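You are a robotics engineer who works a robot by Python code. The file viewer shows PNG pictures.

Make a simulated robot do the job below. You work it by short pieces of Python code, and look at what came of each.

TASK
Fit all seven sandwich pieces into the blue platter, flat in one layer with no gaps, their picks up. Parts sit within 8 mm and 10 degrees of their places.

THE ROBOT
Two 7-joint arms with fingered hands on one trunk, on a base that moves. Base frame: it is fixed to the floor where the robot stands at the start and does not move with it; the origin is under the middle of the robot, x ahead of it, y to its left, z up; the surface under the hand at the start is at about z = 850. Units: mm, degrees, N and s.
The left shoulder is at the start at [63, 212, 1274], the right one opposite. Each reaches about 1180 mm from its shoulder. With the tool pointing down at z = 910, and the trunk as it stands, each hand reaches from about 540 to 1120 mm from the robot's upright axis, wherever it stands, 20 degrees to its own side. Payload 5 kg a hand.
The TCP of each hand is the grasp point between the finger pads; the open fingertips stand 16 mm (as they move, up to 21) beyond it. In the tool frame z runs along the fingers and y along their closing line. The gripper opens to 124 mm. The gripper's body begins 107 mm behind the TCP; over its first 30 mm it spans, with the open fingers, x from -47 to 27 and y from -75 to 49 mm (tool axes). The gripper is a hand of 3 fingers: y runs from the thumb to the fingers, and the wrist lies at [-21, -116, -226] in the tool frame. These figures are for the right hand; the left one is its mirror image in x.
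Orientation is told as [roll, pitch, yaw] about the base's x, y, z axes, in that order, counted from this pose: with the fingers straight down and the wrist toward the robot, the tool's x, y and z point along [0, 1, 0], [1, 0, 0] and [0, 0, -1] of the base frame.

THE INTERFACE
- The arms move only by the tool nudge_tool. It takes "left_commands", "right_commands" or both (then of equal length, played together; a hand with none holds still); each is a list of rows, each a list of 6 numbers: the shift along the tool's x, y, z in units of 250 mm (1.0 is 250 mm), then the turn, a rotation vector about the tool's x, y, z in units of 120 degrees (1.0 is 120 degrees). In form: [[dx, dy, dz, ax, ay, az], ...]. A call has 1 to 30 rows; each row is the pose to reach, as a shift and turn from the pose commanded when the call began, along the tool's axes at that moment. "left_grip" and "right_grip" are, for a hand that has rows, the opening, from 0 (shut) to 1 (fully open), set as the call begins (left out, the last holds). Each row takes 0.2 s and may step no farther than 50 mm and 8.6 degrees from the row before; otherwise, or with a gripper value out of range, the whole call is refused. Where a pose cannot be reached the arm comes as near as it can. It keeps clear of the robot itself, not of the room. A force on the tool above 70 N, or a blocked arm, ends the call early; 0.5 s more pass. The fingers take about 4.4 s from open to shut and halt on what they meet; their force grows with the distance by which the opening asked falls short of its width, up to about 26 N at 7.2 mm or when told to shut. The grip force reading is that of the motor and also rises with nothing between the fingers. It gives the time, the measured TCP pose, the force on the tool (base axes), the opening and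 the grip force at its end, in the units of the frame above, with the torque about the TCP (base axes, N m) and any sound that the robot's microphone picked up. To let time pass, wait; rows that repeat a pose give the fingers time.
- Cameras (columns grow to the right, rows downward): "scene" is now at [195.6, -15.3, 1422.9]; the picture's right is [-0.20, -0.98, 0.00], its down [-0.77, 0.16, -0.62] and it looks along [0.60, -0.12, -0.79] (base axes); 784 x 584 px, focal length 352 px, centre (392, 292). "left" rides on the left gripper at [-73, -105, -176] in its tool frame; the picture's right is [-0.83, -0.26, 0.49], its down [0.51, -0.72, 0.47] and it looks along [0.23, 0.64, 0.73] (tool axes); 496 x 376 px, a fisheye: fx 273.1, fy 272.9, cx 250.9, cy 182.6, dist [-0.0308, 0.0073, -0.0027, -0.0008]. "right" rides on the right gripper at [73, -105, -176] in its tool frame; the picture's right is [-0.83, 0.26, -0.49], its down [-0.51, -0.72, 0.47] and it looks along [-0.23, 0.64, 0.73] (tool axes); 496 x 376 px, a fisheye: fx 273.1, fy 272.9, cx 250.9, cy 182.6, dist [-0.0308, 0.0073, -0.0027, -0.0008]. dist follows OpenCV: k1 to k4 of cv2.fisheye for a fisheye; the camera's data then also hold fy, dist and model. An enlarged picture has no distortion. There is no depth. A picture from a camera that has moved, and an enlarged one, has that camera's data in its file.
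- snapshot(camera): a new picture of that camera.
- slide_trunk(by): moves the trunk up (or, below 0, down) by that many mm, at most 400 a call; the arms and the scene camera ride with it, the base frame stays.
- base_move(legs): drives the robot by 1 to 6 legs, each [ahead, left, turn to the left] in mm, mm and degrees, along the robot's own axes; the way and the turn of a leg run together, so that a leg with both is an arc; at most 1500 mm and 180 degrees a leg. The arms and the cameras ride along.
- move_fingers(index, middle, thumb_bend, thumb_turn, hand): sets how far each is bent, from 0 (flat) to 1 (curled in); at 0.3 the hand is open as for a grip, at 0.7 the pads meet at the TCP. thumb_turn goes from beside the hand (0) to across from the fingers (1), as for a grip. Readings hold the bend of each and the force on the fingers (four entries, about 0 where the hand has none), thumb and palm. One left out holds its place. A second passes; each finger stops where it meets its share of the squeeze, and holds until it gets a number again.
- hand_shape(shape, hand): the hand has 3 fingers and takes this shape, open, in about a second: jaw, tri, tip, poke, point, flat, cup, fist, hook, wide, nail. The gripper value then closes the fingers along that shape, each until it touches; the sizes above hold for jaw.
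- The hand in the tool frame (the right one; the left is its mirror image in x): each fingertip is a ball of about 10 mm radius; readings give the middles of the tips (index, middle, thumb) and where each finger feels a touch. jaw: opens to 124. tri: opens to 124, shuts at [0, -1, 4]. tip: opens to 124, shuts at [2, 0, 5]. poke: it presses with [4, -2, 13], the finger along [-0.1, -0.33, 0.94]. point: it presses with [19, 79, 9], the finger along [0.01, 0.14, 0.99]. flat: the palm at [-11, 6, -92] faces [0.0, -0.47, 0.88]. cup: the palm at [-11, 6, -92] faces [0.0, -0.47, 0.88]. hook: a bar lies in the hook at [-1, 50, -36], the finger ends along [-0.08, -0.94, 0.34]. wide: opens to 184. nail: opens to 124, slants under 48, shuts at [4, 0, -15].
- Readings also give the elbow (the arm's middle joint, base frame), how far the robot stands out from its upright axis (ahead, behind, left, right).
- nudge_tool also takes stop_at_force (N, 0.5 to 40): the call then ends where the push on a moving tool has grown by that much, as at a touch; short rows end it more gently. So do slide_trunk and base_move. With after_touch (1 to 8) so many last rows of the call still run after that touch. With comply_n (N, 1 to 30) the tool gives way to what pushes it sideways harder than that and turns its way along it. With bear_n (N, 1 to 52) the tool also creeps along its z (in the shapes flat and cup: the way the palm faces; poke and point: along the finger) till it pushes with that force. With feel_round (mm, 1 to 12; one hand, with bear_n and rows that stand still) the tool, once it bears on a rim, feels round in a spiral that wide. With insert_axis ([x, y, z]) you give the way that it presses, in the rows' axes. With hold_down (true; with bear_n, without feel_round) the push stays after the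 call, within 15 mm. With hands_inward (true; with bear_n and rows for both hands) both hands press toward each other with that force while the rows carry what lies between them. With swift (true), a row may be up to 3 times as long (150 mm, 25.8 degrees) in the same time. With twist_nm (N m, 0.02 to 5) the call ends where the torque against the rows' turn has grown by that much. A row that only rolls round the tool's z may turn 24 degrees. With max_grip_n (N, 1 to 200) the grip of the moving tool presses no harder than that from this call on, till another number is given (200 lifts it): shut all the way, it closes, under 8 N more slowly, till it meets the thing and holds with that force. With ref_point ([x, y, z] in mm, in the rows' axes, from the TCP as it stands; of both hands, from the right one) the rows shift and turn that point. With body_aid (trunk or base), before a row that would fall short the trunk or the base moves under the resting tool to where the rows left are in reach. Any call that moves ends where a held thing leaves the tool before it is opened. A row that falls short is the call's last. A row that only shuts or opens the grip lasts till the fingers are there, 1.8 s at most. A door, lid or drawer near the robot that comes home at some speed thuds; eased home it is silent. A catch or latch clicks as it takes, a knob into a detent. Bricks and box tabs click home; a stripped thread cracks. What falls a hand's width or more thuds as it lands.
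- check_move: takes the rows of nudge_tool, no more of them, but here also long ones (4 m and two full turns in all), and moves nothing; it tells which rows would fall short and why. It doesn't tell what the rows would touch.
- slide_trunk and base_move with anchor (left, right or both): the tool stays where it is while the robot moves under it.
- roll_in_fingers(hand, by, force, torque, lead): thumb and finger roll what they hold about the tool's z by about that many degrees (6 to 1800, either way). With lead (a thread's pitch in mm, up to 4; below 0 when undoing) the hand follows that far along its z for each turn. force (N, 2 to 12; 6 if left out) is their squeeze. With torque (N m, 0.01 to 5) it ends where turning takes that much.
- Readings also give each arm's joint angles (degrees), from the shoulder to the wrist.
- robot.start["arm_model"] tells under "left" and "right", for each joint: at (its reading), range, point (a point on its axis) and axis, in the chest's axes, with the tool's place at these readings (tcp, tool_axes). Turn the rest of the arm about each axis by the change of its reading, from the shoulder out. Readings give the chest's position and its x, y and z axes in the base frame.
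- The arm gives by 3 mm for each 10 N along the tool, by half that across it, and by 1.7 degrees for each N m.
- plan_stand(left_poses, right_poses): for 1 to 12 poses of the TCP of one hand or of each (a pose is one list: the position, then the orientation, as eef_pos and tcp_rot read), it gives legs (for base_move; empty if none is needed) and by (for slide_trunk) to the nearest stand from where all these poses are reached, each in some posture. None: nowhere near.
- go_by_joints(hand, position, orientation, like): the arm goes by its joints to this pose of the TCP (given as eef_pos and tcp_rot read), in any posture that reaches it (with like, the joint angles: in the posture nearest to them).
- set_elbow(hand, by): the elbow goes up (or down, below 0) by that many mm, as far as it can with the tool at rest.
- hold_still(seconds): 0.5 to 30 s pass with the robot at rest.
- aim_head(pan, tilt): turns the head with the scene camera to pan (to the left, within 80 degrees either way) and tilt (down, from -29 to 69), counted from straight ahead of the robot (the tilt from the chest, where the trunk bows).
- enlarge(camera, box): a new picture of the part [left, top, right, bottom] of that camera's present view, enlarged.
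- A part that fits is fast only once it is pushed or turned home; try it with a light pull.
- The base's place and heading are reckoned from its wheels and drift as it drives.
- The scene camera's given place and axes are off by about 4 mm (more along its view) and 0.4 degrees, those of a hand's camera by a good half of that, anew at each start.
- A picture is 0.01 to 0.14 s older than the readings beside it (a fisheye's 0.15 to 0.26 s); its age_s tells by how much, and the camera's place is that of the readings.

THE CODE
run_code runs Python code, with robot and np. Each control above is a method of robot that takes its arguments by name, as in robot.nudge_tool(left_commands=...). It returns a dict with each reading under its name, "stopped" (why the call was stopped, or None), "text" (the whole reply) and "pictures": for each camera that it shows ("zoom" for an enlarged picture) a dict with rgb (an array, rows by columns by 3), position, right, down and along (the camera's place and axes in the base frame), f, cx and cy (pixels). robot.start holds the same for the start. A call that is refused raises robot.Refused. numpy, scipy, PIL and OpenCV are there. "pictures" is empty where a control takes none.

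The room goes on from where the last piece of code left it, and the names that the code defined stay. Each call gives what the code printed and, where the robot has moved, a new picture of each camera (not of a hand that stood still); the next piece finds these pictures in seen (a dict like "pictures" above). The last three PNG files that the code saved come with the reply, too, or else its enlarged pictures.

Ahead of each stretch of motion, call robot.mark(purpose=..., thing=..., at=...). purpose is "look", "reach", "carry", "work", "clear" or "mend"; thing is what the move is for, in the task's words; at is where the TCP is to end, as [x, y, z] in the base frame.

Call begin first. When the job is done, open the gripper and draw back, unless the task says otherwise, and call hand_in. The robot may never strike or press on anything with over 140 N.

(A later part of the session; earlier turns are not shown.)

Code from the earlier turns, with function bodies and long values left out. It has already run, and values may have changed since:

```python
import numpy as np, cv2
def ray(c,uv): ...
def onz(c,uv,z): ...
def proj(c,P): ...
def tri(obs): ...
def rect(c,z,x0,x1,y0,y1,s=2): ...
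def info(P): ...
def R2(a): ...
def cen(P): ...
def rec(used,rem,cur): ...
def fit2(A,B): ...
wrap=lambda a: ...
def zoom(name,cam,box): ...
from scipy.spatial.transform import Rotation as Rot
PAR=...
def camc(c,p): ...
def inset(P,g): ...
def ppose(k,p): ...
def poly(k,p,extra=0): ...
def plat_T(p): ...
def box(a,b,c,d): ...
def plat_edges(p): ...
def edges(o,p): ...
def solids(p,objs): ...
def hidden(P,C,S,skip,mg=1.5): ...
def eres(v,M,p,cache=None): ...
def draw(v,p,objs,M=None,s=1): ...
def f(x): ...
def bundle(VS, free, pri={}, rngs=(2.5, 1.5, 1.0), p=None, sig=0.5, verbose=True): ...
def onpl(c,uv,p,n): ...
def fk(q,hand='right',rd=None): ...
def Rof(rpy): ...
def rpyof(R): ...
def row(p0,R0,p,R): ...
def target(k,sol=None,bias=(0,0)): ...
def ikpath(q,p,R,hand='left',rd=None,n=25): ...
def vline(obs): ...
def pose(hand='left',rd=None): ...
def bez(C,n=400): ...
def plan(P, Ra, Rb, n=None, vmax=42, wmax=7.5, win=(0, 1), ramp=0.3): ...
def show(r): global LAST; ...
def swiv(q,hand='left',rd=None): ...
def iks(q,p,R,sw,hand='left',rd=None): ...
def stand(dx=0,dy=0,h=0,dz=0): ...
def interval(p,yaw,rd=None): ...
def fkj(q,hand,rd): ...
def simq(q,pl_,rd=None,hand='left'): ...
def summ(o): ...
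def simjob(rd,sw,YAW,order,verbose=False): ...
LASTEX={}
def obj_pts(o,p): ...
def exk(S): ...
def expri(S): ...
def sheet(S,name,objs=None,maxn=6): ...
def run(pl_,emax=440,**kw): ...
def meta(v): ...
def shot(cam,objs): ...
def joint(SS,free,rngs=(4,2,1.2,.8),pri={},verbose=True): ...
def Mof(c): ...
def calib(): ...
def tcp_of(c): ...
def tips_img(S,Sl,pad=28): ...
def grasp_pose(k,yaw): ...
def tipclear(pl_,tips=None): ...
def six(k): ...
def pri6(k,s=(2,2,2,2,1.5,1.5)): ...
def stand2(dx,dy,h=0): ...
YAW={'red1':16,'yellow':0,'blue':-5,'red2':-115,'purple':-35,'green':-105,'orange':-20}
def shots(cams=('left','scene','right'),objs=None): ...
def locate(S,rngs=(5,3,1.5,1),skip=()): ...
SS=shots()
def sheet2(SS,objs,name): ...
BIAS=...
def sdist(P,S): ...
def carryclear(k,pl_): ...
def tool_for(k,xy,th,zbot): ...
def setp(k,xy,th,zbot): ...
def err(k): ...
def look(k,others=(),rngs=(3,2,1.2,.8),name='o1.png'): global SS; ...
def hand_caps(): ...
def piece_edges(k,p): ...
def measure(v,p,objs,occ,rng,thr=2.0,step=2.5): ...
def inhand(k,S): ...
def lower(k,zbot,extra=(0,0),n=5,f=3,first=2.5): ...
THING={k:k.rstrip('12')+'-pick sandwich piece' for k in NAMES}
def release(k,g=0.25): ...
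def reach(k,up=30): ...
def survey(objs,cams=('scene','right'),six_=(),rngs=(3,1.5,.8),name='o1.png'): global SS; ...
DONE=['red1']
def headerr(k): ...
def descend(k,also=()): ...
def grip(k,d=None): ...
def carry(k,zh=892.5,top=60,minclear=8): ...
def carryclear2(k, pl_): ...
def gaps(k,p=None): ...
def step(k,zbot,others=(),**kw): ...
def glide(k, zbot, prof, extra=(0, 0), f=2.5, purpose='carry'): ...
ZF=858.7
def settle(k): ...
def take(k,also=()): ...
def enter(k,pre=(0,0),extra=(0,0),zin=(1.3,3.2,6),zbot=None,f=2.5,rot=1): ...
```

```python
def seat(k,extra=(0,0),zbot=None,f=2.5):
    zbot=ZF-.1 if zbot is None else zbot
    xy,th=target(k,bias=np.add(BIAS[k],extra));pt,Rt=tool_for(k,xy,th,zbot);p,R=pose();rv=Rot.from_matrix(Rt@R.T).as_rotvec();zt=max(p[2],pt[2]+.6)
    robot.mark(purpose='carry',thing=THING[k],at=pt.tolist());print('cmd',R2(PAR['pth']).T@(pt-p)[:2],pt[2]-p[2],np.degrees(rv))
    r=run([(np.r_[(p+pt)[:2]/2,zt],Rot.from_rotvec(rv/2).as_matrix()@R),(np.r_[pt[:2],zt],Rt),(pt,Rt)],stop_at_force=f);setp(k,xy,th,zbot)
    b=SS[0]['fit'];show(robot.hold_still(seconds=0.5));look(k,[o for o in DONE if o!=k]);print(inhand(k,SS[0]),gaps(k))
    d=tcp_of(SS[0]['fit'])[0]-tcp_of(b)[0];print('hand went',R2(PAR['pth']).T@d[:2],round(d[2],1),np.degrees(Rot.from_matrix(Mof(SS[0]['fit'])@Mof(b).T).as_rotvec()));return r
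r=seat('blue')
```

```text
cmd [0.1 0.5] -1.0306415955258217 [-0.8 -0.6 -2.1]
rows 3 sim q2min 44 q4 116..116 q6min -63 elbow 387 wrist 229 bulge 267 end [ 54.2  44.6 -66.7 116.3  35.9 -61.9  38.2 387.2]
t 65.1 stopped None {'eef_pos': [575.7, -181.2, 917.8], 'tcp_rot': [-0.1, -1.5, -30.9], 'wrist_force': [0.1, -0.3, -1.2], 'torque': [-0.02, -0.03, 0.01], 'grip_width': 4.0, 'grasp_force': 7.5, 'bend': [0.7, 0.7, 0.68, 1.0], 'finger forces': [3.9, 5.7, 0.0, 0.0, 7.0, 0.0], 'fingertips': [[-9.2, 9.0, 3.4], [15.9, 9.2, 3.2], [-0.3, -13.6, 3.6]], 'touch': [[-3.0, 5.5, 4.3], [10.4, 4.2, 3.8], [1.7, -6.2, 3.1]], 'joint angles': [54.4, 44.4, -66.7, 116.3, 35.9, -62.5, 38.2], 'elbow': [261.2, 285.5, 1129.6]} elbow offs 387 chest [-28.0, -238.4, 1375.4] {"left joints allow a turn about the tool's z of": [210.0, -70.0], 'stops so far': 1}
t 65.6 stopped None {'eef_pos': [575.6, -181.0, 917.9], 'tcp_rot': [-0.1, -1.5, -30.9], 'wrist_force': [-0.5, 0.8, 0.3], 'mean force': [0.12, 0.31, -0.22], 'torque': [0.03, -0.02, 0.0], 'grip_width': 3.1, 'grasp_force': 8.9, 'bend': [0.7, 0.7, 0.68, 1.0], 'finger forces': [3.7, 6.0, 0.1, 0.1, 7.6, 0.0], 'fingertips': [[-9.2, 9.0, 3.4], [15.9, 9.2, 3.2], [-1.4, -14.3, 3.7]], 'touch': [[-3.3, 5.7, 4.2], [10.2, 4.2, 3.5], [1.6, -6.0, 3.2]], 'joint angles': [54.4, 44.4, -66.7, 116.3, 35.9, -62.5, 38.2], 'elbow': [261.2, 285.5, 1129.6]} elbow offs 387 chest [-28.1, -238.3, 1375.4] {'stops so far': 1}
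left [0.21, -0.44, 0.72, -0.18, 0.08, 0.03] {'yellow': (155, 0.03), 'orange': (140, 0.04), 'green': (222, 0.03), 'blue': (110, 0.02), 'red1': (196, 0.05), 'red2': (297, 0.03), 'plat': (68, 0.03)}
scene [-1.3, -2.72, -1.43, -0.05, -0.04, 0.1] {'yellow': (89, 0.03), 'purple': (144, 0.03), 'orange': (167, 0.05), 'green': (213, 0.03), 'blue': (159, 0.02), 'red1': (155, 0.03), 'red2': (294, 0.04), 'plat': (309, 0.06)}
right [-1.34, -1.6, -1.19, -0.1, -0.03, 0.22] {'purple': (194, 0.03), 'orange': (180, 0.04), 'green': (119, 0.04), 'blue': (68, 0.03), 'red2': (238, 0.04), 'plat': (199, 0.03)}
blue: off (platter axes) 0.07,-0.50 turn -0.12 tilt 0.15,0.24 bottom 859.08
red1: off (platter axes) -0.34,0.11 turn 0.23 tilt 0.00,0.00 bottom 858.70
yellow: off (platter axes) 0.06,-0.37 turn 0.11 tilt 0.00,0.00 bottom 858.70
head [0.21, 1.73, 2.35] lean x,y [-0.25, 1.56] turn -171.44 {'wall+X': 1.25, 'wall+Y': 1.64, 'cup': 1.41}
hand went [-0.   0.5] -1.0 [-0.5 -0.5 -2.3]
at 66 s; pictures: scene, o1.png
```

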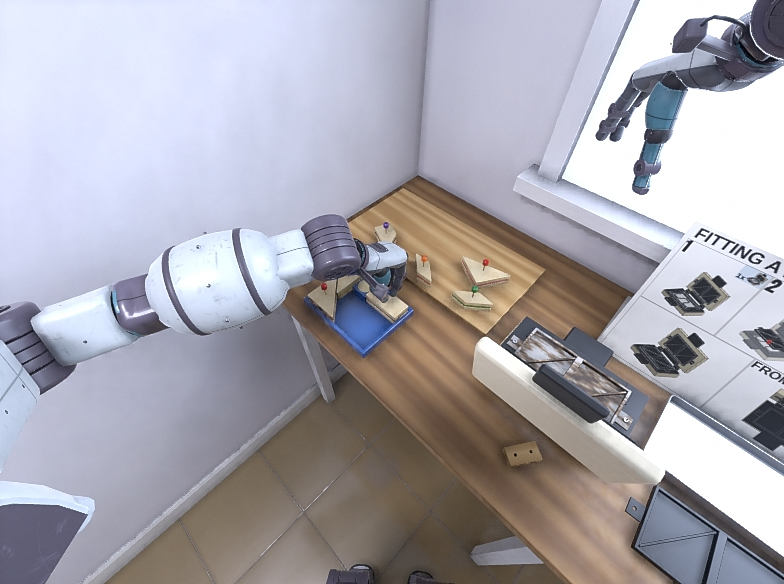

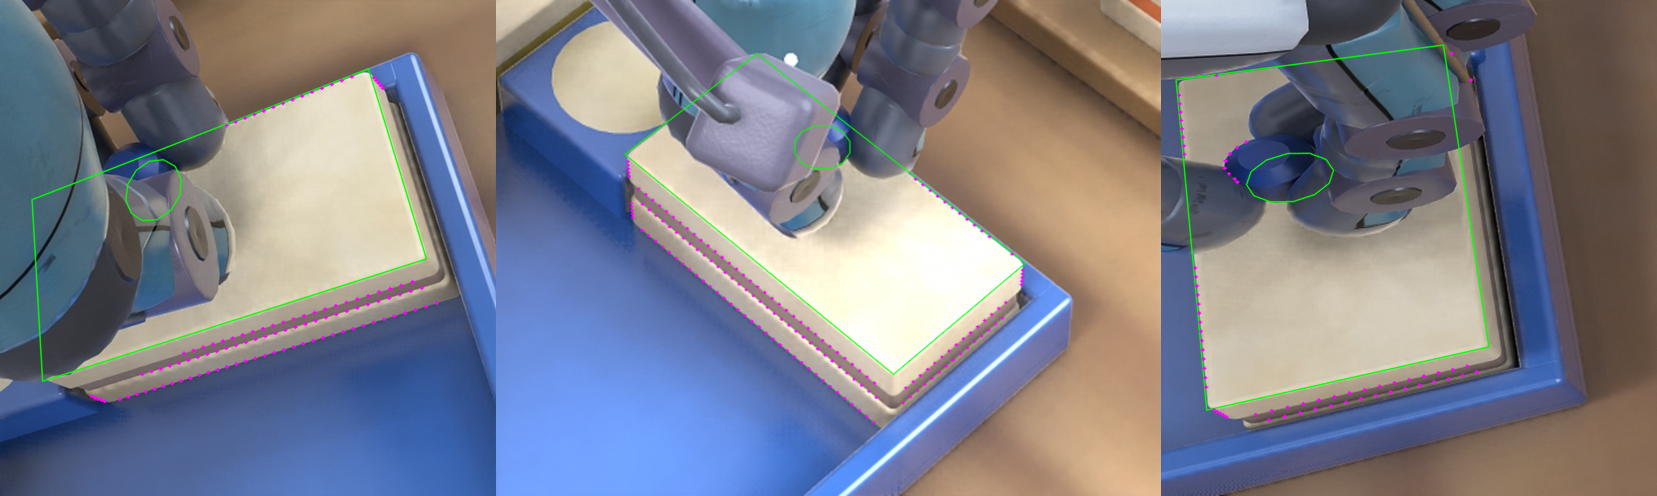

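```python
BIAS.update(green=(-.8,-.1),orange=(-1.1,-.1),purple=(-.9,-.5),red2=(0,-.2))
release('blue');settle('blue');YAW['green']=-112;r=reach('green')
if r['stopped'] is None: take('green',['blue'])
```

```text
t 67.2 stopped None {'eef_pos': [575.6, -181.0, 917.9], 'tcp_rot': [-0.1, -1.5, -30.9], 'wrist_force': [-0.3, -0.9, 0.1], 'mean force': [0.03, -0.03, 0.28], 'torque': [0.01, 0.03, 0.01], 'grip_width': 30.4, 'grasp_force': 0.1, 'bend': [0.6, 0.6, 0.61, 1.0], 'finger forces': [0.1, 0.0, 0.0, 0.1, 0.0, 0.1], 'fingertips': [[-7.4, 24.5, 5.1], [16.3, 25.1, 5.0], [0.4, -26.3, 4.1]], 'joint angles': [54.4, 44.4, -66.7, 116.3, 35.9, -62.5, 38.2], 'elbow': [261.2, 285.5, 1129.6]} elbow offs 387 chest [-28.1, -238.3, 1375.4] {"left joints allow a turn about the tool's z of": [210.0, -70.0], 'stops so far': 1}
{'green': 15.7, 'blue': 5.8}
rows 17 sim q2min 19 q4 83..118 q6min -72 elbow 406 wrist 249 bulge 287 end [ 72.   18.6 -73.7  82.5  94.2 -71.3 -56.6 332.5]
t 70.8 stopped None {'eef_pos': [599.5, -371.8, 957.9], 'tcp_rot': [0.1, -0.2, -111.9], 'wrist_force': [0.2, -1.5, -0.4], 'torque': [0.03, -0.02, 0.03], 'grip_width': 30.3, 'grasp_force': 0.1, 'bend': [0.6, 0.6, 0.61, 1.0], 'finger forces': [0.0, 0.0, 0.0, 0.1, 0.0, 0.0], 'fingertips': [[-7.4, 24.5, 5.1], [16.3, 25.1, 5.0], [0.4, -26.3, 4.1]], 'joint angles': [71.9, 18.6, -73.2, 82.8, 94.1, -71.3, -56.5], 'elbow': [410.5, 96.9, 1170.7]} elbow offs 335 chest [-27.2, -238.1, 1374.7] {"left joints allow a turn about the tool's z of": [130.0, -200.0], 'stops so far': 1}
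t 71.3 stopped None {'eef_pos': [599.5, -372.0, 957.8], 'tcp_rot': [0.2, -0.4, -111.7], 'wrist_force': [0.4, 0.2, -0.1], 'mean force': [0.12, 0.04, 0.02], 'torque': [-0.01, -0.02, -0.02], 'grip_width': 30.3, 'grasp_force': 0.1, 'bend': [0.6, 0.6, 0.61, 1.0], 'finger forces': [0.0, 0.1, 0.0, 0.0, 0.0, 0.0], 'fingertips': [[-7.4, 24.5, 5.1], [16.3, 25.1, 5.0], [0.4, -26.3, 4.1]], 'joint angles': [71.9, 18.7, -73.2, 82.8, 94.1, -71.3, -56.4], 'elbow': [411.5, 94.8, 1169.7]} elbow offs 334 chest [-27.2, -238.3, 1374.7] {'stops so far': 1}
left [1.67, -0.48, 0.31, -0.06, 0.15, 0.06] {'orange': (67, 0.03), 'green': (98, 0.04), 'blue': (78, 0.09), 'red2': (129, 0.02), 'plat': (55, 0.13)}
scene [-1.48, -2.14, -1.21, -0.09, -0.04, 0.08] {'yellow': (178, 0.04), 'purple': (202, 0.03), 'orange': (162, 0.05), 'green': (214, 0.03), 'blue': (237, 0.05), 'red1': (175, 0.08), 'red2': (123, 0.07), 'plat': (360, 0.0)}
right [-1.33, -2.46, -1.65, -0.02, -0.04, 0.24] {'purple': (12, 0.07), 'green': (22, 0.04), 'blue': (137, 0.06), 'red2': (200, 0.05), 'plat': (266, 0.04)}
green moved [0.03, -0.03, 0.0, 0.03, 0.0, 0.0]
blue moved [0.13, 0.04, 0.0, -0.15, 0.0, 0.0]
blue: off (platter axes) -0.05,-0.42 turn -0.26 tilt 0.00,0.00 bottom 858.70
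to go [ -1.7   0.2 -31.4]
rows 4 sim q2min 18 q4 81..83 q6min -71 elbow 333 wrist 211 bulge 242 end [ 70.   18.5 -74.   81.5  93.1 -69.6 -58.2 327.5]
t 72.4 stopped None {'eef_pos': [598.5, -371.6, 926.9], 'tcp_rot': [0.2, -0.4, -111.7], 'wrist_force': [-0.9, 0.8, -0.3], 'torque': [0.01, 0.05, 0.04], 'grip_width': 30.3, 'grasp_force': 0.0, 'bend': [0.6, 0.6, 0.61, 1.0], 'finger forces': [0.0, 0.2, 0.0, 0.0, 0.0, 0.1], 'fingertips': [[-7.4, 24.5, 5.1], [16.3, 25.1, 5.0], [0.4, -26.3, 4.1]], 'joint angles': [70.4, 18.5, -74.7, 81.3, 93.7, -69.3, -58.4], 'elbow': [406.4, 91.0, 1158.2]} elbow offs 328 chest [-27.6, -238.3, 1375.0] {"left joints allow a turn about the tool's z of": [130.0, -150.0], 'stops so far': 1}
t 74.3 stopped None {'eef_pos': [598.3, -371.7, 926.9], 'tcp_rot': [0.2, -0.4, -111.7], 'wrist_force': [0.2, 0.3, 1.4], 'mean force': [-0.1, -0.03, 0.15], 'torque': [-0.01, -0.01, 0.04], 'grip_width': 3.7, 'grasp_force': 7.1, 'bend': [0.7, 0.68, 0.69, 1.0], 'finger forces': [3.6, 5.0, 0.0, 0.0, 6.2, 0.0], 'fingertips': [[-9.3, 8.4, 4.9], [16.1, 12.3, 5.2], [-0.1, -11.8, 2.9]], 'touch': [[-1.4, 6.1, 4.0], [10.2, 6.6, 4.9], [2.9, -4.1, 3.4]], 'joint angles': [70.4, 18.5, -74.7, 81.3, 93.7, -69.3, -58.4], 'elbow': [406.4, 91.0, 1158.2]} elbow offs 328 chest [-27.7, -238.3, 1375.0] {"left joints allow a turn about the tool's z of": [130.0, -150.0], 'stops so far': 1}
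left [0.49, -1.66, -0.77, 0.06, 0.14, 0.09] {'orange': (59, 0.02), 'green': (76, 0.06), 'blue': (111, 0.05), 'red2': (172, 0.02), 'plat': (30, 0.11)}
scene [-1.64, -2.07, -1.45, -0.09, -0.06, 0.08] {'yellow': (177, 0.03), 'purple': (123, 0.03), 'orange': (166, 0.03), 'green': (156, 0.04), 'blue': (237, 0.05), 'red1': (174, 0.06), 'red2': (39, 0.09), 'plat': (359, 0.01)}
right [-1.19, -2.46, -1.72, -0.01, -0.03, 0.24] {'purple': (18, 0.02), 'green': (17, 0.05), 'blue': (137, 0.05), 'red2': (210, 0.05), 'plat': (249, 0.03)}
green moved [-0.03, -0.12, -0.2, 3.82, 0.18, 0.74]
head [1.64, 3.46, 3.75] lean x,y [0.75, 0.1] turn 110.37
at 74 s; pictures: scene, left, o1.png
```

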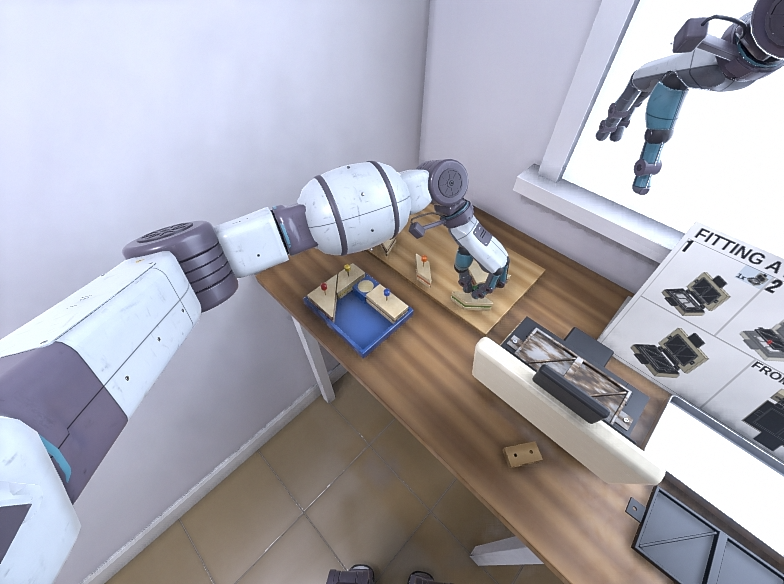

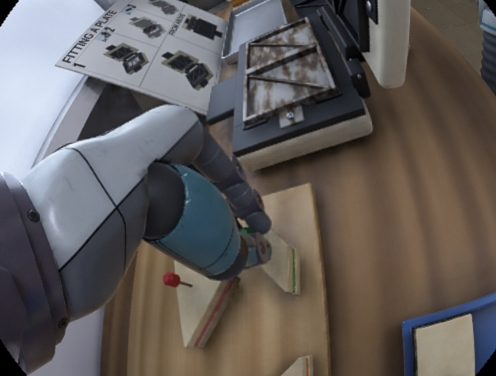

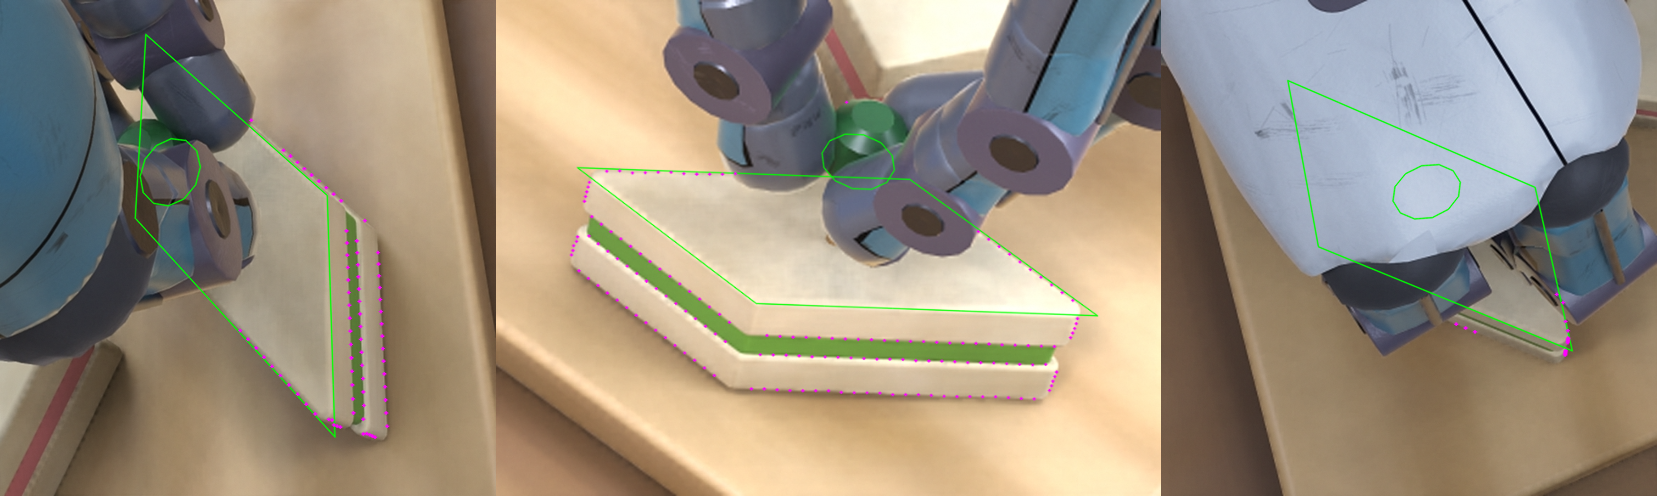

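```python
def carry(k,zh=892.5,top=60,minclear=10,extra=(0,0)):
    xy,th=target(k,bias=np.add(BIAS[k],extra));pt,Rt=tool_for(k,xy,th,zh);p,R=pose()
    for top in range(top,150,8):
        z=p[2]+top;pl_=plan(bez([p,[*p[:2],z],[*p[:2],z],[*pt[:2],z],[*pt[:2],z],pt]),R,Rt,win=(.1,.9),vmax=38,wmax=7.5)
        full=carryclear(k,pl_);mid=carryclear2(k,pl_)
        if min(mid.values(),default=99)>=minclear and min(full.values(),default=99)>3.5: break
    else: raise Exception('no path')
    print('top',top,full,mid,'end rpy',rpyof(Rt))
    robot.mark(purpose='carry',thing=THING[k],at=tool_for(k,*target(k,bias=BIAS[k]),ZF)[0].tolist())
    r=run(pl_);setp(k,xy,th,zh)
    if r['stopped'] is None:
        show(robot.hold_still(seconds=0.5));LASTEX['left']=np.array([-.8,-1.3,1.0,-.13,.12,.13]);look(k,rngs=(4,3,2,1.2,.8));print(inhand(k,SS[0]),gaps(k))
carry('green',zh=881,extra=(10,0))
```

```text
top 84 {'yellow': 11.4, 'blue': 12.3, 'red1': 8.9, 'red2': 22.8, 'plat': 5.2} {'yellow': 21.8, 'blue': 12.6, 'red1': 21.8, 'red2': 22.5} end rpy [  1.   -0.3 -19. ]
rows 21 sim q2min 19 q4 82..125 q6min -71 elbow 422 wrist 260 bulge 298 end [ 56.4  54.8 -68.  122.8  34.6 -65.6  50.1 409.9]
t 78.8 stopped None {'eef_pos': [561.2, -88.3, 943.5], 'tcp_rot': [1.5, -0.2, -19.4], 'wrist_force': [-0.3, -0.1, -0.2], 'torque': [-0.02, 0.01, 0.02], 'grip_width': 3.7, 'grasp_force': 8.2, 'bend': [0.7, 0.69, 0.69, 1.0], 'finger forces': [4.1, 7.5, 0.0, 0.0, 7.2, 0.0], 'fingertips': [[-7.9, 9.0, 4.2], [15.9, 10.7, 4.7], [-0.4, -11.8, 3.2]], 'touch': [[-1.4, 5.2, 4.1], [9.8, 7.2, 3.9], [2.1, -3.8, 4.0]], 'joint angles': [56.6, 54.6, -67.7, 122.7, 34.8, -65.9, 49.2], 'elbow': [225.9, 344.6, 1178.0]} elbow offs 410 chest [-27.2, -238.3, 1374.7] {"left joints allow a turn about the tool's z of": [220.0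, -110.0], 'stops so far': 1}
t 79.3 stopped None {'eef_pos': [561.3, -88.5, 943.1], 'tcp_rot': [1.5, -0.2, -19.4], 'wrist_force': [0.1, -0.2, -0.8], 'mean force': [0.43, -0.03, -0.29], 'torque': [0.0, 0.01, 0.02], 'grip_width': 1.9, 'grasp_force': 9.1, 'bend': [0.7, 0.69, 0.7, 1.0], 'finger forces': [3.8, 7.6, 0.0, 0.0, 8.4, 0.0], 'fingertips': [[-9.7, 9.4, 5.0], [16.4, 12.1, 4.5], [-0.6, -12.2, 4.2]], 'touch': [[-1.9, 4.4, 4.9], [10.7, 7.4, 5.7], [2.0, -5.0, 4.4]], 'joint angles': [56.5, 54.6, -67.7, 122.7, 34.8, -65.9, 49.2], 'elbow': [225.9, 344.6, 1178.0]} elbow offs 410 chest [-27.2, -238.3, 1374.6] {'stops so far': 1}
left [-1.34, -1.21, -0.96, -0.15, 0.04, 0.04] {'purple': (159, 0.04), 'orange': (222, 0.03), 'green': (65, 0.06), 'blue': (202, 0.04), 'red1': (13, 0.09), 'red2': (311, 0.04), 'plat': (62, 0.05)}
scene [-1.6, -2.24, -1.58, -0.07, -0.06, 0.08] {'yellow': (19, 0.05), 'purple': (262, 0.03), 'orange': (156, 0.06), 'green': (89, 0.04), 'blue': (228, 0.04), 'red1': (115, 0.08), 'red2': (308, 0.03), 'plat': (353, 0.0)}
right [-1.17, -2.12, -1.57, -0.04, -0.03, 0.23] {'purple': (193, 0.05), 'orange': (180, 0.02), 'blue': (137, 0.07), 'red2': (238, 0.04), 'plat': (246, 0.03)}
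green: off (platter axes) 9.25,1.00 turn 2.72 tilt 0.14,1.31 bottom 882.50
head [1.64, 3.24, 3.2] lean x,y [1.62, 1.38] turn 107.41 {'cup': 5.52}
at 79 s; pictures: scene, left, o1.png
```

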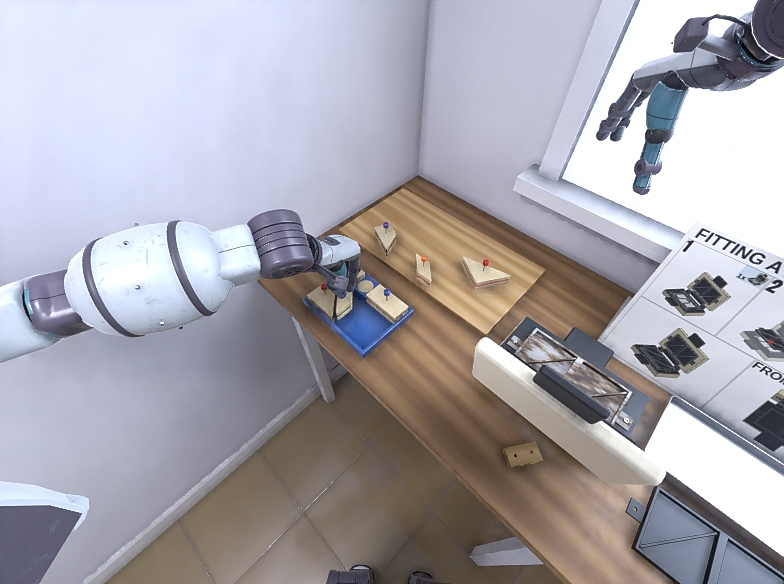

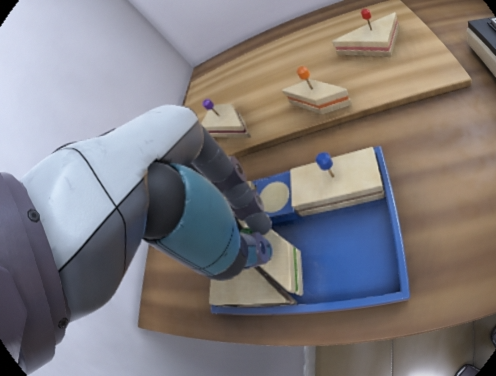

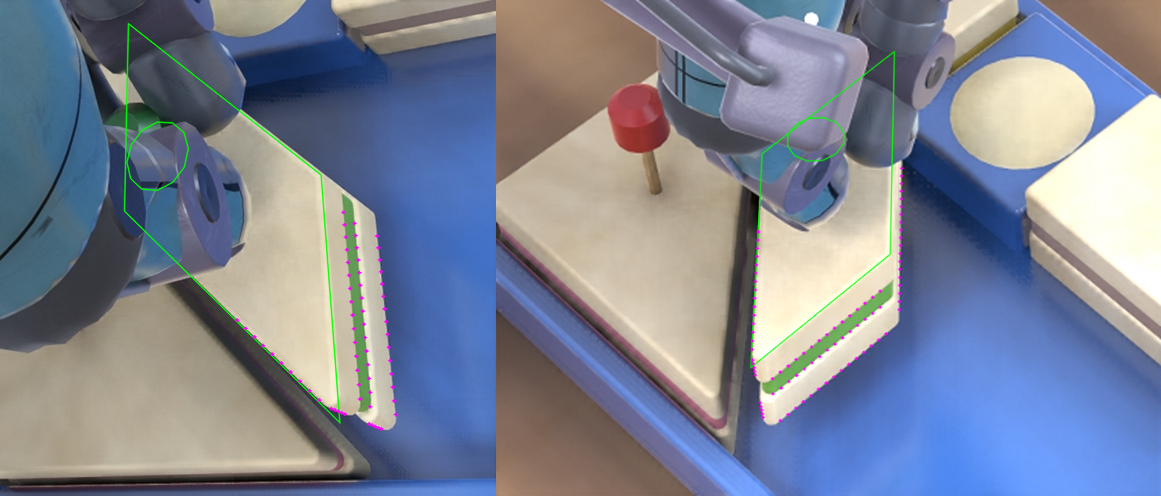

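```python
def swoop(k,extra=(0,0),f=2.5):
    zbot=ZF;xy,th=target(k,bias=np.add(BIAS[k],extra));pt,Rt=tool_for(k,xy,th,zbot);p,R=pose();rv=Rot.from_matrix(Rt@R.T).as_rotvec();dz=p[2]-pt[2]
    prof=[(dz-3,.05,.3),(dz*.68,.15,.6),(dz*.48,.3,.85),(dz*.29,.5,1),(3,.75,1),(1.3,.95,1),(.7,1,1),(0,1,1)]
    robot.mark(purpose='carry',thing=THING[k],at=pt.tolist());print('cmd',R2(PAR['pth']).T@(pt-p)[:2],-dz,np.degrees(rv))
    pl_=[(np.r_[(p+(pt-p)*a)[:2],pt[2]+z],Rot.from_rotvec(rv*b).as_matrix()@R) for z,a,b in prof];print(tipclear(pl_))
    r=run(pl_,stop_at_force=f);setp(k,xy,th,zbot+(r['left_eef_pos'][2]-pt[2] if r['stopped'] else 0))
    b=SS[0]['fit'];show(robot.hold_still(seconds=0.5));look(k);print(inhand(k,SS[0]),gaps(k))
    d=tcp_of(SS[0]['fit'])[0]-tcp_of(b)[0];print('hand went',R2(PAR['pth']).T@d[:2],round(d[2],1),np.degrees(Rot.from_matrix(Mof(SS[0]['fit'])@Mof(b).T).as_rotvec()));return r
r=swoop('green')
```

```text
cmd [-8.9 -1.9] -23.87800373857965 [-0.2 -1.3 -2.7]
{'green': -9.7, 'red1': 14.1}
rows 8 sim q2min 55 q4 121..123 q6min -65 elbow 410 wrist 272 bulge 306 end [ 54.9  55.5 -68.6 120.8  33.2 -60.5  46.5 407.3]
t 81.1 stopped None {'eef_pos': [564.1, -81.8, 920.5], 'tcp_rot': [1.8, -1.7, -22.1], 'wrist_force': [-0.7, 0.0, -1.6], 'torque': [0.0, -0.04, 0.01], 'grip_width': 2.4, 'grasp_force': 9.7, 'bend': [0.7, 0.68, 0.69, 1.0], 'finger forces': [4.8, 8.9, 0.0, 0.0, 9.4, 0.0], 'fingertips': [[-9.7, 9.4, 5.0], [15.0, 12.3, 4.9], [-1.2, -10.9, 2.9]], 'touch': [[-1.9, 5.2, 4.9], [9.8, 6.9, 4.4], [2.1, -4.2, 3.8]], 'joint angles': [54.6, 55.5, -68.3, 121.0, 33.0, -60.6, 46.6], 'elbow': [217.5, 346.3, 1174.2]} elbow offs 406 chest [-27.1, -238.4, 1374.6] {"left joints allow a turn about the tool's z of": [220.0, -70.0], 'stops so far': 1}
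t 81.6 stopped None {'eef_pos': [563.9, -81.5, 920.4], 'tcp_rot': [1.8, -1.7, -22.1], 'wrist_force': [-0.5, 1.0, 0.1], 'mean force': [-0.11, -0.02, -0.47], 'torque': [0.01, -0.04, 0.0], 'grip_width': 2.4, 'grasp_force': 9.8, 'bend': [0.7, 0.68, 0.69, 1.0], 'finger forces': [4.6, 8.9, 0.0, 0.0, 9.4, 0.0], 'fingertips': [[-9.7, 9.4, 5.0], [15.0, 12.3, 4.9], [-1.2, -10.9, 2.9]], 'touch': [[-1.7, 4.8, 5.4], [10.2, 7.0, 5.2], [2.5, -3.7, 4.2]], 'joint angles': [54.6, 55.5, -68.3, 121.0, 33.0, -60.6, 46.6], 'elbow': [217.5, 346.3, 1174.2]} elbow offs 406 chest [-27.2, -238.3, 1374.6] {'stops so far': 1}
left [-1.78, -1.29, 0.31, -0.2, 0.15, 0.12] {'purple': (150, 0.04), 'orange': (220, 0.03), 'green': (64, 0.02), 'blue': (216, 0.08), 'red1': (10, 0.1), 'red2': (315, 0.03), 'plat': (97, 0.09)}
scene [-1.72, -2.15, -1.6, -0.08, -0.07, 0.08] {'yellow': (27, 0.03), 'purple': (262, 0.03), 'orange': (158, 0.06), 'green': (86, 0.02), 'blue': (228, 0.04), 'red1': (81, 0.05), 'red2': (305, 0.03), 'plat': (356, 0.01)}
right [-1.29, -2.07, -1.51, -0.04, -0.03, 0.23] {'purple': (194, 0.05), 'orange': (180, 0.02), 'blue': (136, 0.06), 'red2': (237, 0.05), 'plat': (249, 0.03)}
green: off (platter axes) 1.75,0.03 turn -1.07 tilt 0.27,1.02 bottom 859.53
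head [1.66, 3.66, 3.66] lean x,y [1.76, 2.62] turn 108.55 {'wall-Y': 4.65, 'cup': 4.99, 'red1': 2.17, 'yellow': 3.52}
hand went [-7.3 -1.7] -22.6 [-0.2 -1.5 -2.7]
at 82 s; pictures: scene, left, o1.png
```

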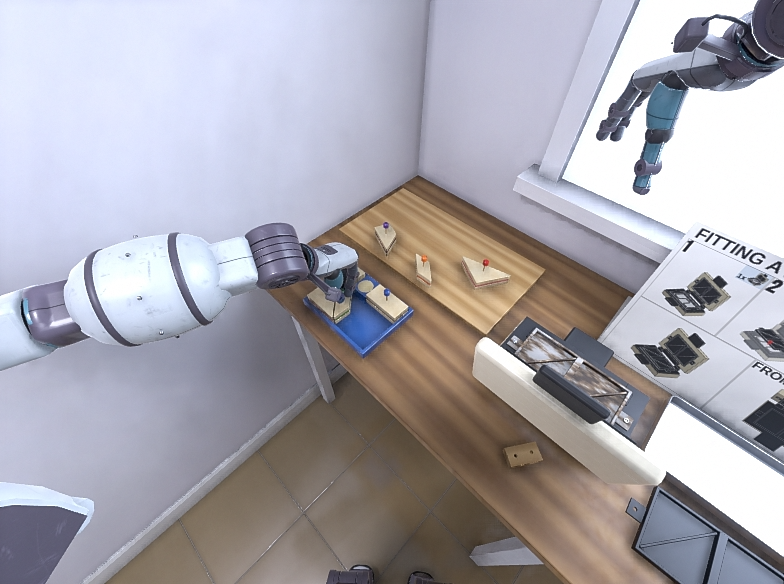

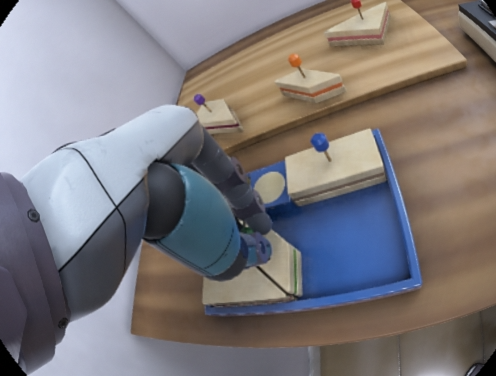

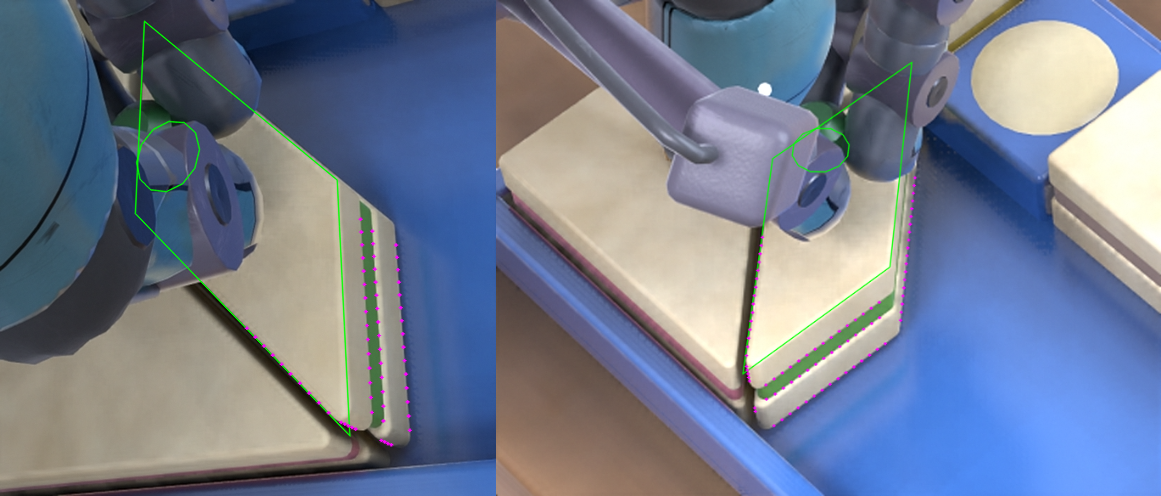

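```python
r=seat('green',zbot=ZF)
```

```text
cmd [-1.5 -0.5] -0.8913814967899043 [-0.3 -1.   1.1]
rows 3 sim q2min 56 q4 121..121 q6min -61 elbow 406 wrist 270 bulge 304 end [ 53.8  55.7 -68.  121.4  31.  -60.5  48.2 405.3]
t 82.5 stopped None {'eef_pos': [564.0, -81.7, 919.7], 'tcp_rot': [1.8, -2.5, -21.1], 'wrist_force': [0.4, -0.4, 1.1], 'torque': [0.05, -0.03, 0.02], 'grip_width': 2.4, 'grasp_force': 9.6, 'bend': [0.7, 0.68, 0.69, 1.0], 'finger forces': [4.4, 9.1, 0.1, 0.0, 9.7, 0.0], 'fingertips': [[-9.7, 9.4, 5.0], [15.0, 12.3, 4.9], [-1.2, -10.9, 2.9]], 'touch': [[-2.1, 5.3, 4.3], [9.1, 7.3, 4.6], [1.9, -4.2, 3.9]], 'joint angles': [53.9, 55.6, -68.0, 121.2, 31.4, -60.6, 48.0], 'elbow': [209.0, 347.7, 1169.7]} elbow offs 402 chest [-27.4, -238.2, 1374.7] {"left joints allow a turn about the tool's z of": [220.0, -70.0], 'stops so far': 1}
t 83.0 stopped None {'eef_pos': [564.0, -81.9, 919.2], 'tcp_rot': [1.9, -2.4, -21.1], 'wrist_force': [-0.9, 0.2, 0.6], 'mean force': [-0.33, 0.28, 1.11], 'torque': [0.01, -0.01, -0.04], 'grip_width': 3.4, 'grasp_force': 10.2, 'bend': [0.7, 0.69, 0.69, 1.0], 'finger forces': [5.5, 8.3, 0.0, 0.1, 9.3, 0.0], 'fingertips': [[-8.5, 8.3, 3.9], [16.3, 10.7, 5.6], [-1.2, -10.9, 2.9]], 'touch': [[-2.2, 4.8, 4.3], [9.9, 7.9, 3.6], [3.2, -4.3, 3.7]], 'joint angles': [53.9, 55.6, -68.0, 121.3, 31.3, -60.6, 48.0], 'elbow': [209.0, 347.7, 1169.7]} elbow offs 402 chest [-27.2, -238.3, 1374.6] {'stops so far': 1}
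left [-1.28, -1.98, 1.73, -0.08, -0.07, 0.14] {'purple': (168, 0.04), 'orange': (220, 0.04), 'green': (63, 0.09), 'blue': (216, 0.04), 'red1': (10, 0.1), 'red2': (316, 0.02), 'plat': (98, 0.03)}
scene [-1.65, -2.55, -1.44, -0.06, -0.05, 0.09] {'yellow': (29, 0.01), 'purple': (262, 0.02), 'orange': (156, 0.06), 'green': (83, 0.07), 'blue': (227, 0.03), 'red1': (81, 0.03), 'red2': (306, 0.03), 'plat': (353, 0.01)}
right [-1.48, -2.41, -1.67, -0.02, -0.07, 0.25] {'purple': (193, 0.04), 'orange': (180, 0.04), 'blue': (137, 0.09), 'red2': (237, 0.05), 'plat': (247, 0.03)}
green: off (platter axes) -0.89,0.48 turn 0.42 tilt -0.12,-0.20 bottom 857.11
red1: off (platter axes) -0.35,0.20 turn 0.26 tilt 0.00,0.00 bottom 858.70
yellow: off (platter axes) 0.01,-0.33 turn 0.25 tilt 0.00,0.00 bottom 858.70
blue: off (platter axes) 0.04,-0.36 turn -0.25 tilt 0.00,0.00 bottom 858.70
head [2.36, 4.06, 4.93] lean x,y [1.74, 2.13] turn 108.09 {'cup': 4.49, 'red1': 1.73, 'yellow': 0.29}
hand went [-1.5 -0.3] -1.2 [-0.2 -0.8  1. ]
at 83 s; pictures: scene, o1.png
```

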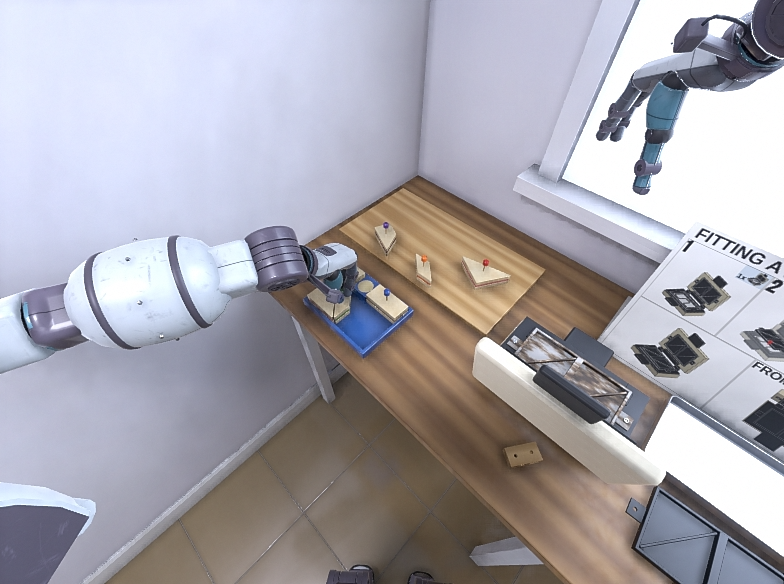

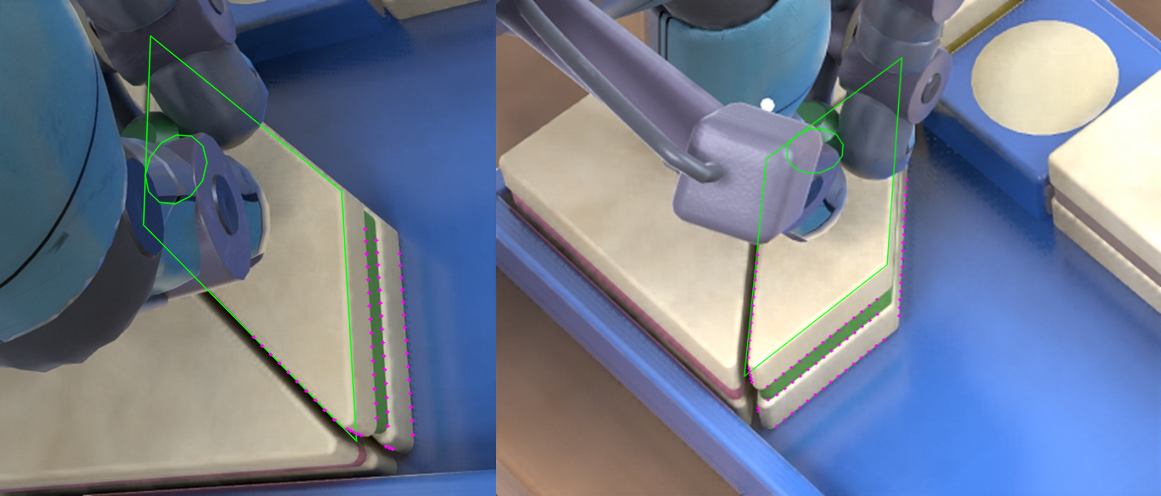

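```python
release('green');settle('green');PAR['greenx']-=.7;PAR['greeny']-=.3;YAW['orange']=-32;r=reach('orange')
if r['stopped'] is None: take('orange',['green']);print(gaps('green'))
```

```text
t 84.4 stopped None {'eef_pos': [564.1, -81.8, 919.3], 'tcp_rot': [1.9, -2.4, -21.1], 'wrist_force': [0.5, -0.3, -0.3], 'mean force': [-0.24, -0.29, 0.5], 'torque': [0.0, -0.03, -0.03], 'grip_width': 31.2, 'grasp_force': 0.2, 'bend': [0.6, 0.6, 0.6, 1.0], 'finger forces': [0.0, 0.0, 0.0, 0.0, 0.0, 0.0], 'fingertips': [[-7.7, 25.1, 4.9], [16.4, 25.8, 5.0], [-0.9, -26.0, 2.5]], 'joint angles': [53.9, 55.6, -68.0, 121.2, 31.3, -60.6, 48.0], 'elbow': [209.0, 347.7, 1169.7]} elbow offs 402 chest [-27.2, -238.3, 1374.6] {"left joints allow a turn about the tool's z of": [220.0, -70.0], 'stops so far': 1}
{'orange': 16.3, 'green': 6.0}
rows 9 sim q2min 31 q4 99..123 q6min -67 elbow 415 wrist 271 bulge 306 end [ 66.7  31.4 -70.3  99.3  43.9 -63.8  33.6 377.8]
t 86.7 stopped None {'eef_pos': [681.4, -261.3, 955.7], 'tcp_rot': [-0.2, -0.3, -31.9], 'wrist_force': [-0.2, 0.4, -0.1], 'torque': [-0.01, -0.01, 0.03], 'grip_width': 30.7, 'grasp_force': 0.0, 'bend': [0.6, 0.6, 0.6, 1.0], 'finger forces': [0.1, 0.1, 0.1, 0.0, 0.0, 0.0], 'fingertips': [[-7.7, 25.1, 4.9], [16.4, 25.8, 5.0], [0.4, -26.4, 2.8]], 'joint angles': [66.9, 31.5, -70.8, 99.4, 43.7, -63.2, 34.3], 'elbow': [361.1, 195.4, 1156.2]} elbow offs 380 chest [-27.5, -237.9, 1374.6] {"left joints allow a turn about the tool's z of": [190.0, -140.0], 'stops so far': 1}
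t 87.2 stopped None {'eef_pos': [681.4, -261.1, 955.5], 'tcp_rot': [-0.2, -0.2, -31.9], 'wrist_force': [0.1, -1.0, 0.4], 'mean force': [0.18, -0.22, -0.18], 'torque': [-0.01, 0.01, 0.02], 'grip_width': 30.7, 'grasp_force': 0.1, 'bend': [0.6, 0.6, 0.6, 1.0], 'finger forces': [0.0, 0.0, 0.1, 0.1, 0.1, 0.1], 'fingertips': [[-7.7, 25.1, 4.9], [16.4, 25.8, 5.0], [0.4, -26.4, 2.8]], 'joint angles': [67.0, 31.6, -70.8, 99.4, 43.8, -63.3, 34.2], 'elbow': [360.6, 196.7, 1154.7]} elbow offs 381 chest [-27.2, -238.2, 1374.6] {'stops so far': 1}
left [-1.25, -0.12, -0.54, -0.13, 0.15, 0.04] {'purple': (99, 0.03), 'orange': (80, 0.03), 'blue': (82, 0.05), 'red2': (227, 0.03), 'plat': (122, 0.11)}
scene [-1.41, -2.77, -1.58, -0.05, -0.05, 0.09] {'yellow': (122, 0.03), 'purple': (262, 0.03), 'orange': (137, 0.05), 'green': (167, 0.02), 'blue': (228, 0.03), 'red1': (148, 0.04), 'red2': (307, 0.03), 'plat': (352, 0.01)}
right [-1.35, -2.78, -2.1, 0.0, -0.07, 0.24] {'purple': (15, 0.16), 'orange': (167, 0.04), 'blue': (137, 0.08), 'red2': (238, 0.05), 'plat': (247, 0.08)}
orange moved [0.07, 0.03, 0.0, 0.03, 0.0, 0.0]
green moved [0.01, 0.05, 0.0, 0.51, 0.0, 0.0]
green: off (platter axes) -0.26,0.11 turn 0.93 tilt 0.00,0.00 bottom 858.70
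to go [ -1.4  -0.7 -28.5]
rows 4 sim q2min 31 q4 98..99 q6min -63 elbow 379 wrist 238 bulge 273 end [ 65.3  31.2 -71.6  98.   42.3 -61.1  34.1 373.5]
t 88.4 stopped None {'eef_pos': [680.6, -260.8, 928.1], 'tcp_rot': [-0.2, -0.2, -31.9], 'wrist_force': [0.0, 1.1, -0.1], 'torque': [0.01, 0.0, 0.03], 'grip_width': 30.7, 'grasp_force': 0.0, 'bend': [0.6, 0.6, 0.6, 1.0], 'finger forces': [0.0, 0.0, 0.1, 0.0, 0.0, 0.0], 'fingertips': [[-7.7, 25.1, 4.9], [16.4, 25.8, 5.0], [0.4, -26.4, 2.8]], 'joint angles': [65.1, 31.2, -71.3, 98.2, 42.1, -61.5, 34.1], 'elbow': [355.8, 193.3, 1143.9]} elbow offs 375 chest [-27.2, -238.3, 1374.6] {"left joints allow a turn about the tool's z of": [190.0, -140.0], 'stops so far': 1}
t 90.3 stopped None {'eef_pos': [680.6, -261.0, 928.2], 'tcp_rot': [-0.2, -0.3, -31.9], 'wrist_force': [0.5, 0.4, -0.2], 'mean force': [0.08, -0.15, 0.08], 'torque': [0.0, -0.02, -0.02], 'grip_width': 3.5, 'grasp_force': 7.1, 'bend': [0.7, 0.7, 0.67, 1.0], 'finger forces': [2.8, 3.5, 0.0, 0.0, 5.2, 0.1], 'fingertips': [[-9.2, 7.0, 5.3], [15.9, 9.9, 4.8], [0.2, -14.1, 2.5]], 'touch': [[-1.8, 4.1, 5.6], [9.5, 4.7, 4.8], [3.5, -6.6, 3.3]], 'joint angles': [65.1, 31.2, -71.3, 98.2, 42.1, -61.4, 34.1], 'elbow': [355.8, 193.3, 1143.9]} elbow offs 375 chest [-27.2, -238.3, 1374.6] {"left joints allow a turn about the tool's z of": [190.0, -140.0], 'stops so far': 1}
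left [-1.29, 0.54, 0.61, -0.17, 0.17, 0.14] {'purple': (133, 0.03), 'orange': (76, 0.06), 'blue': (72, 0.05), 'red2': (230, 0.03), 'plat': (132, 0.13)}
scene [-1.52, -2.52, -1.7, -0.06, -0.06, 0.09] {'yellow': (122, 0.04), 'purple': (172, 0.02), 'orange': (97, 0.05), 'green': (165, 0.02), 'blue': (227, 0.03), 'red1': (148, 0.04), 'red2': (309, 0.03), 'plat': (349, 0.01)}
right [-0.98, -2.78, -2.12, 0.03, -0.03, 0.25] {'purple': (55, 0.02), 'orange': (107, 0.05), 'blue': (128, 0.07), 'red2': (237, 0.05), 'plat': (228, 0.03)}
orange moved [-1.39, 2.01, 0.02, -0.47, 0.73, 0.97]
head [1.35, 1.5, 5.9] lean x,y [-0.41, 1.29] turn -82.61
{'wall-Y': 5.92, 'cup': 5.17, 'red1': 1.7, 'yellow': 0.57}
at 90 s; pictures: scene, left, o1.png
```

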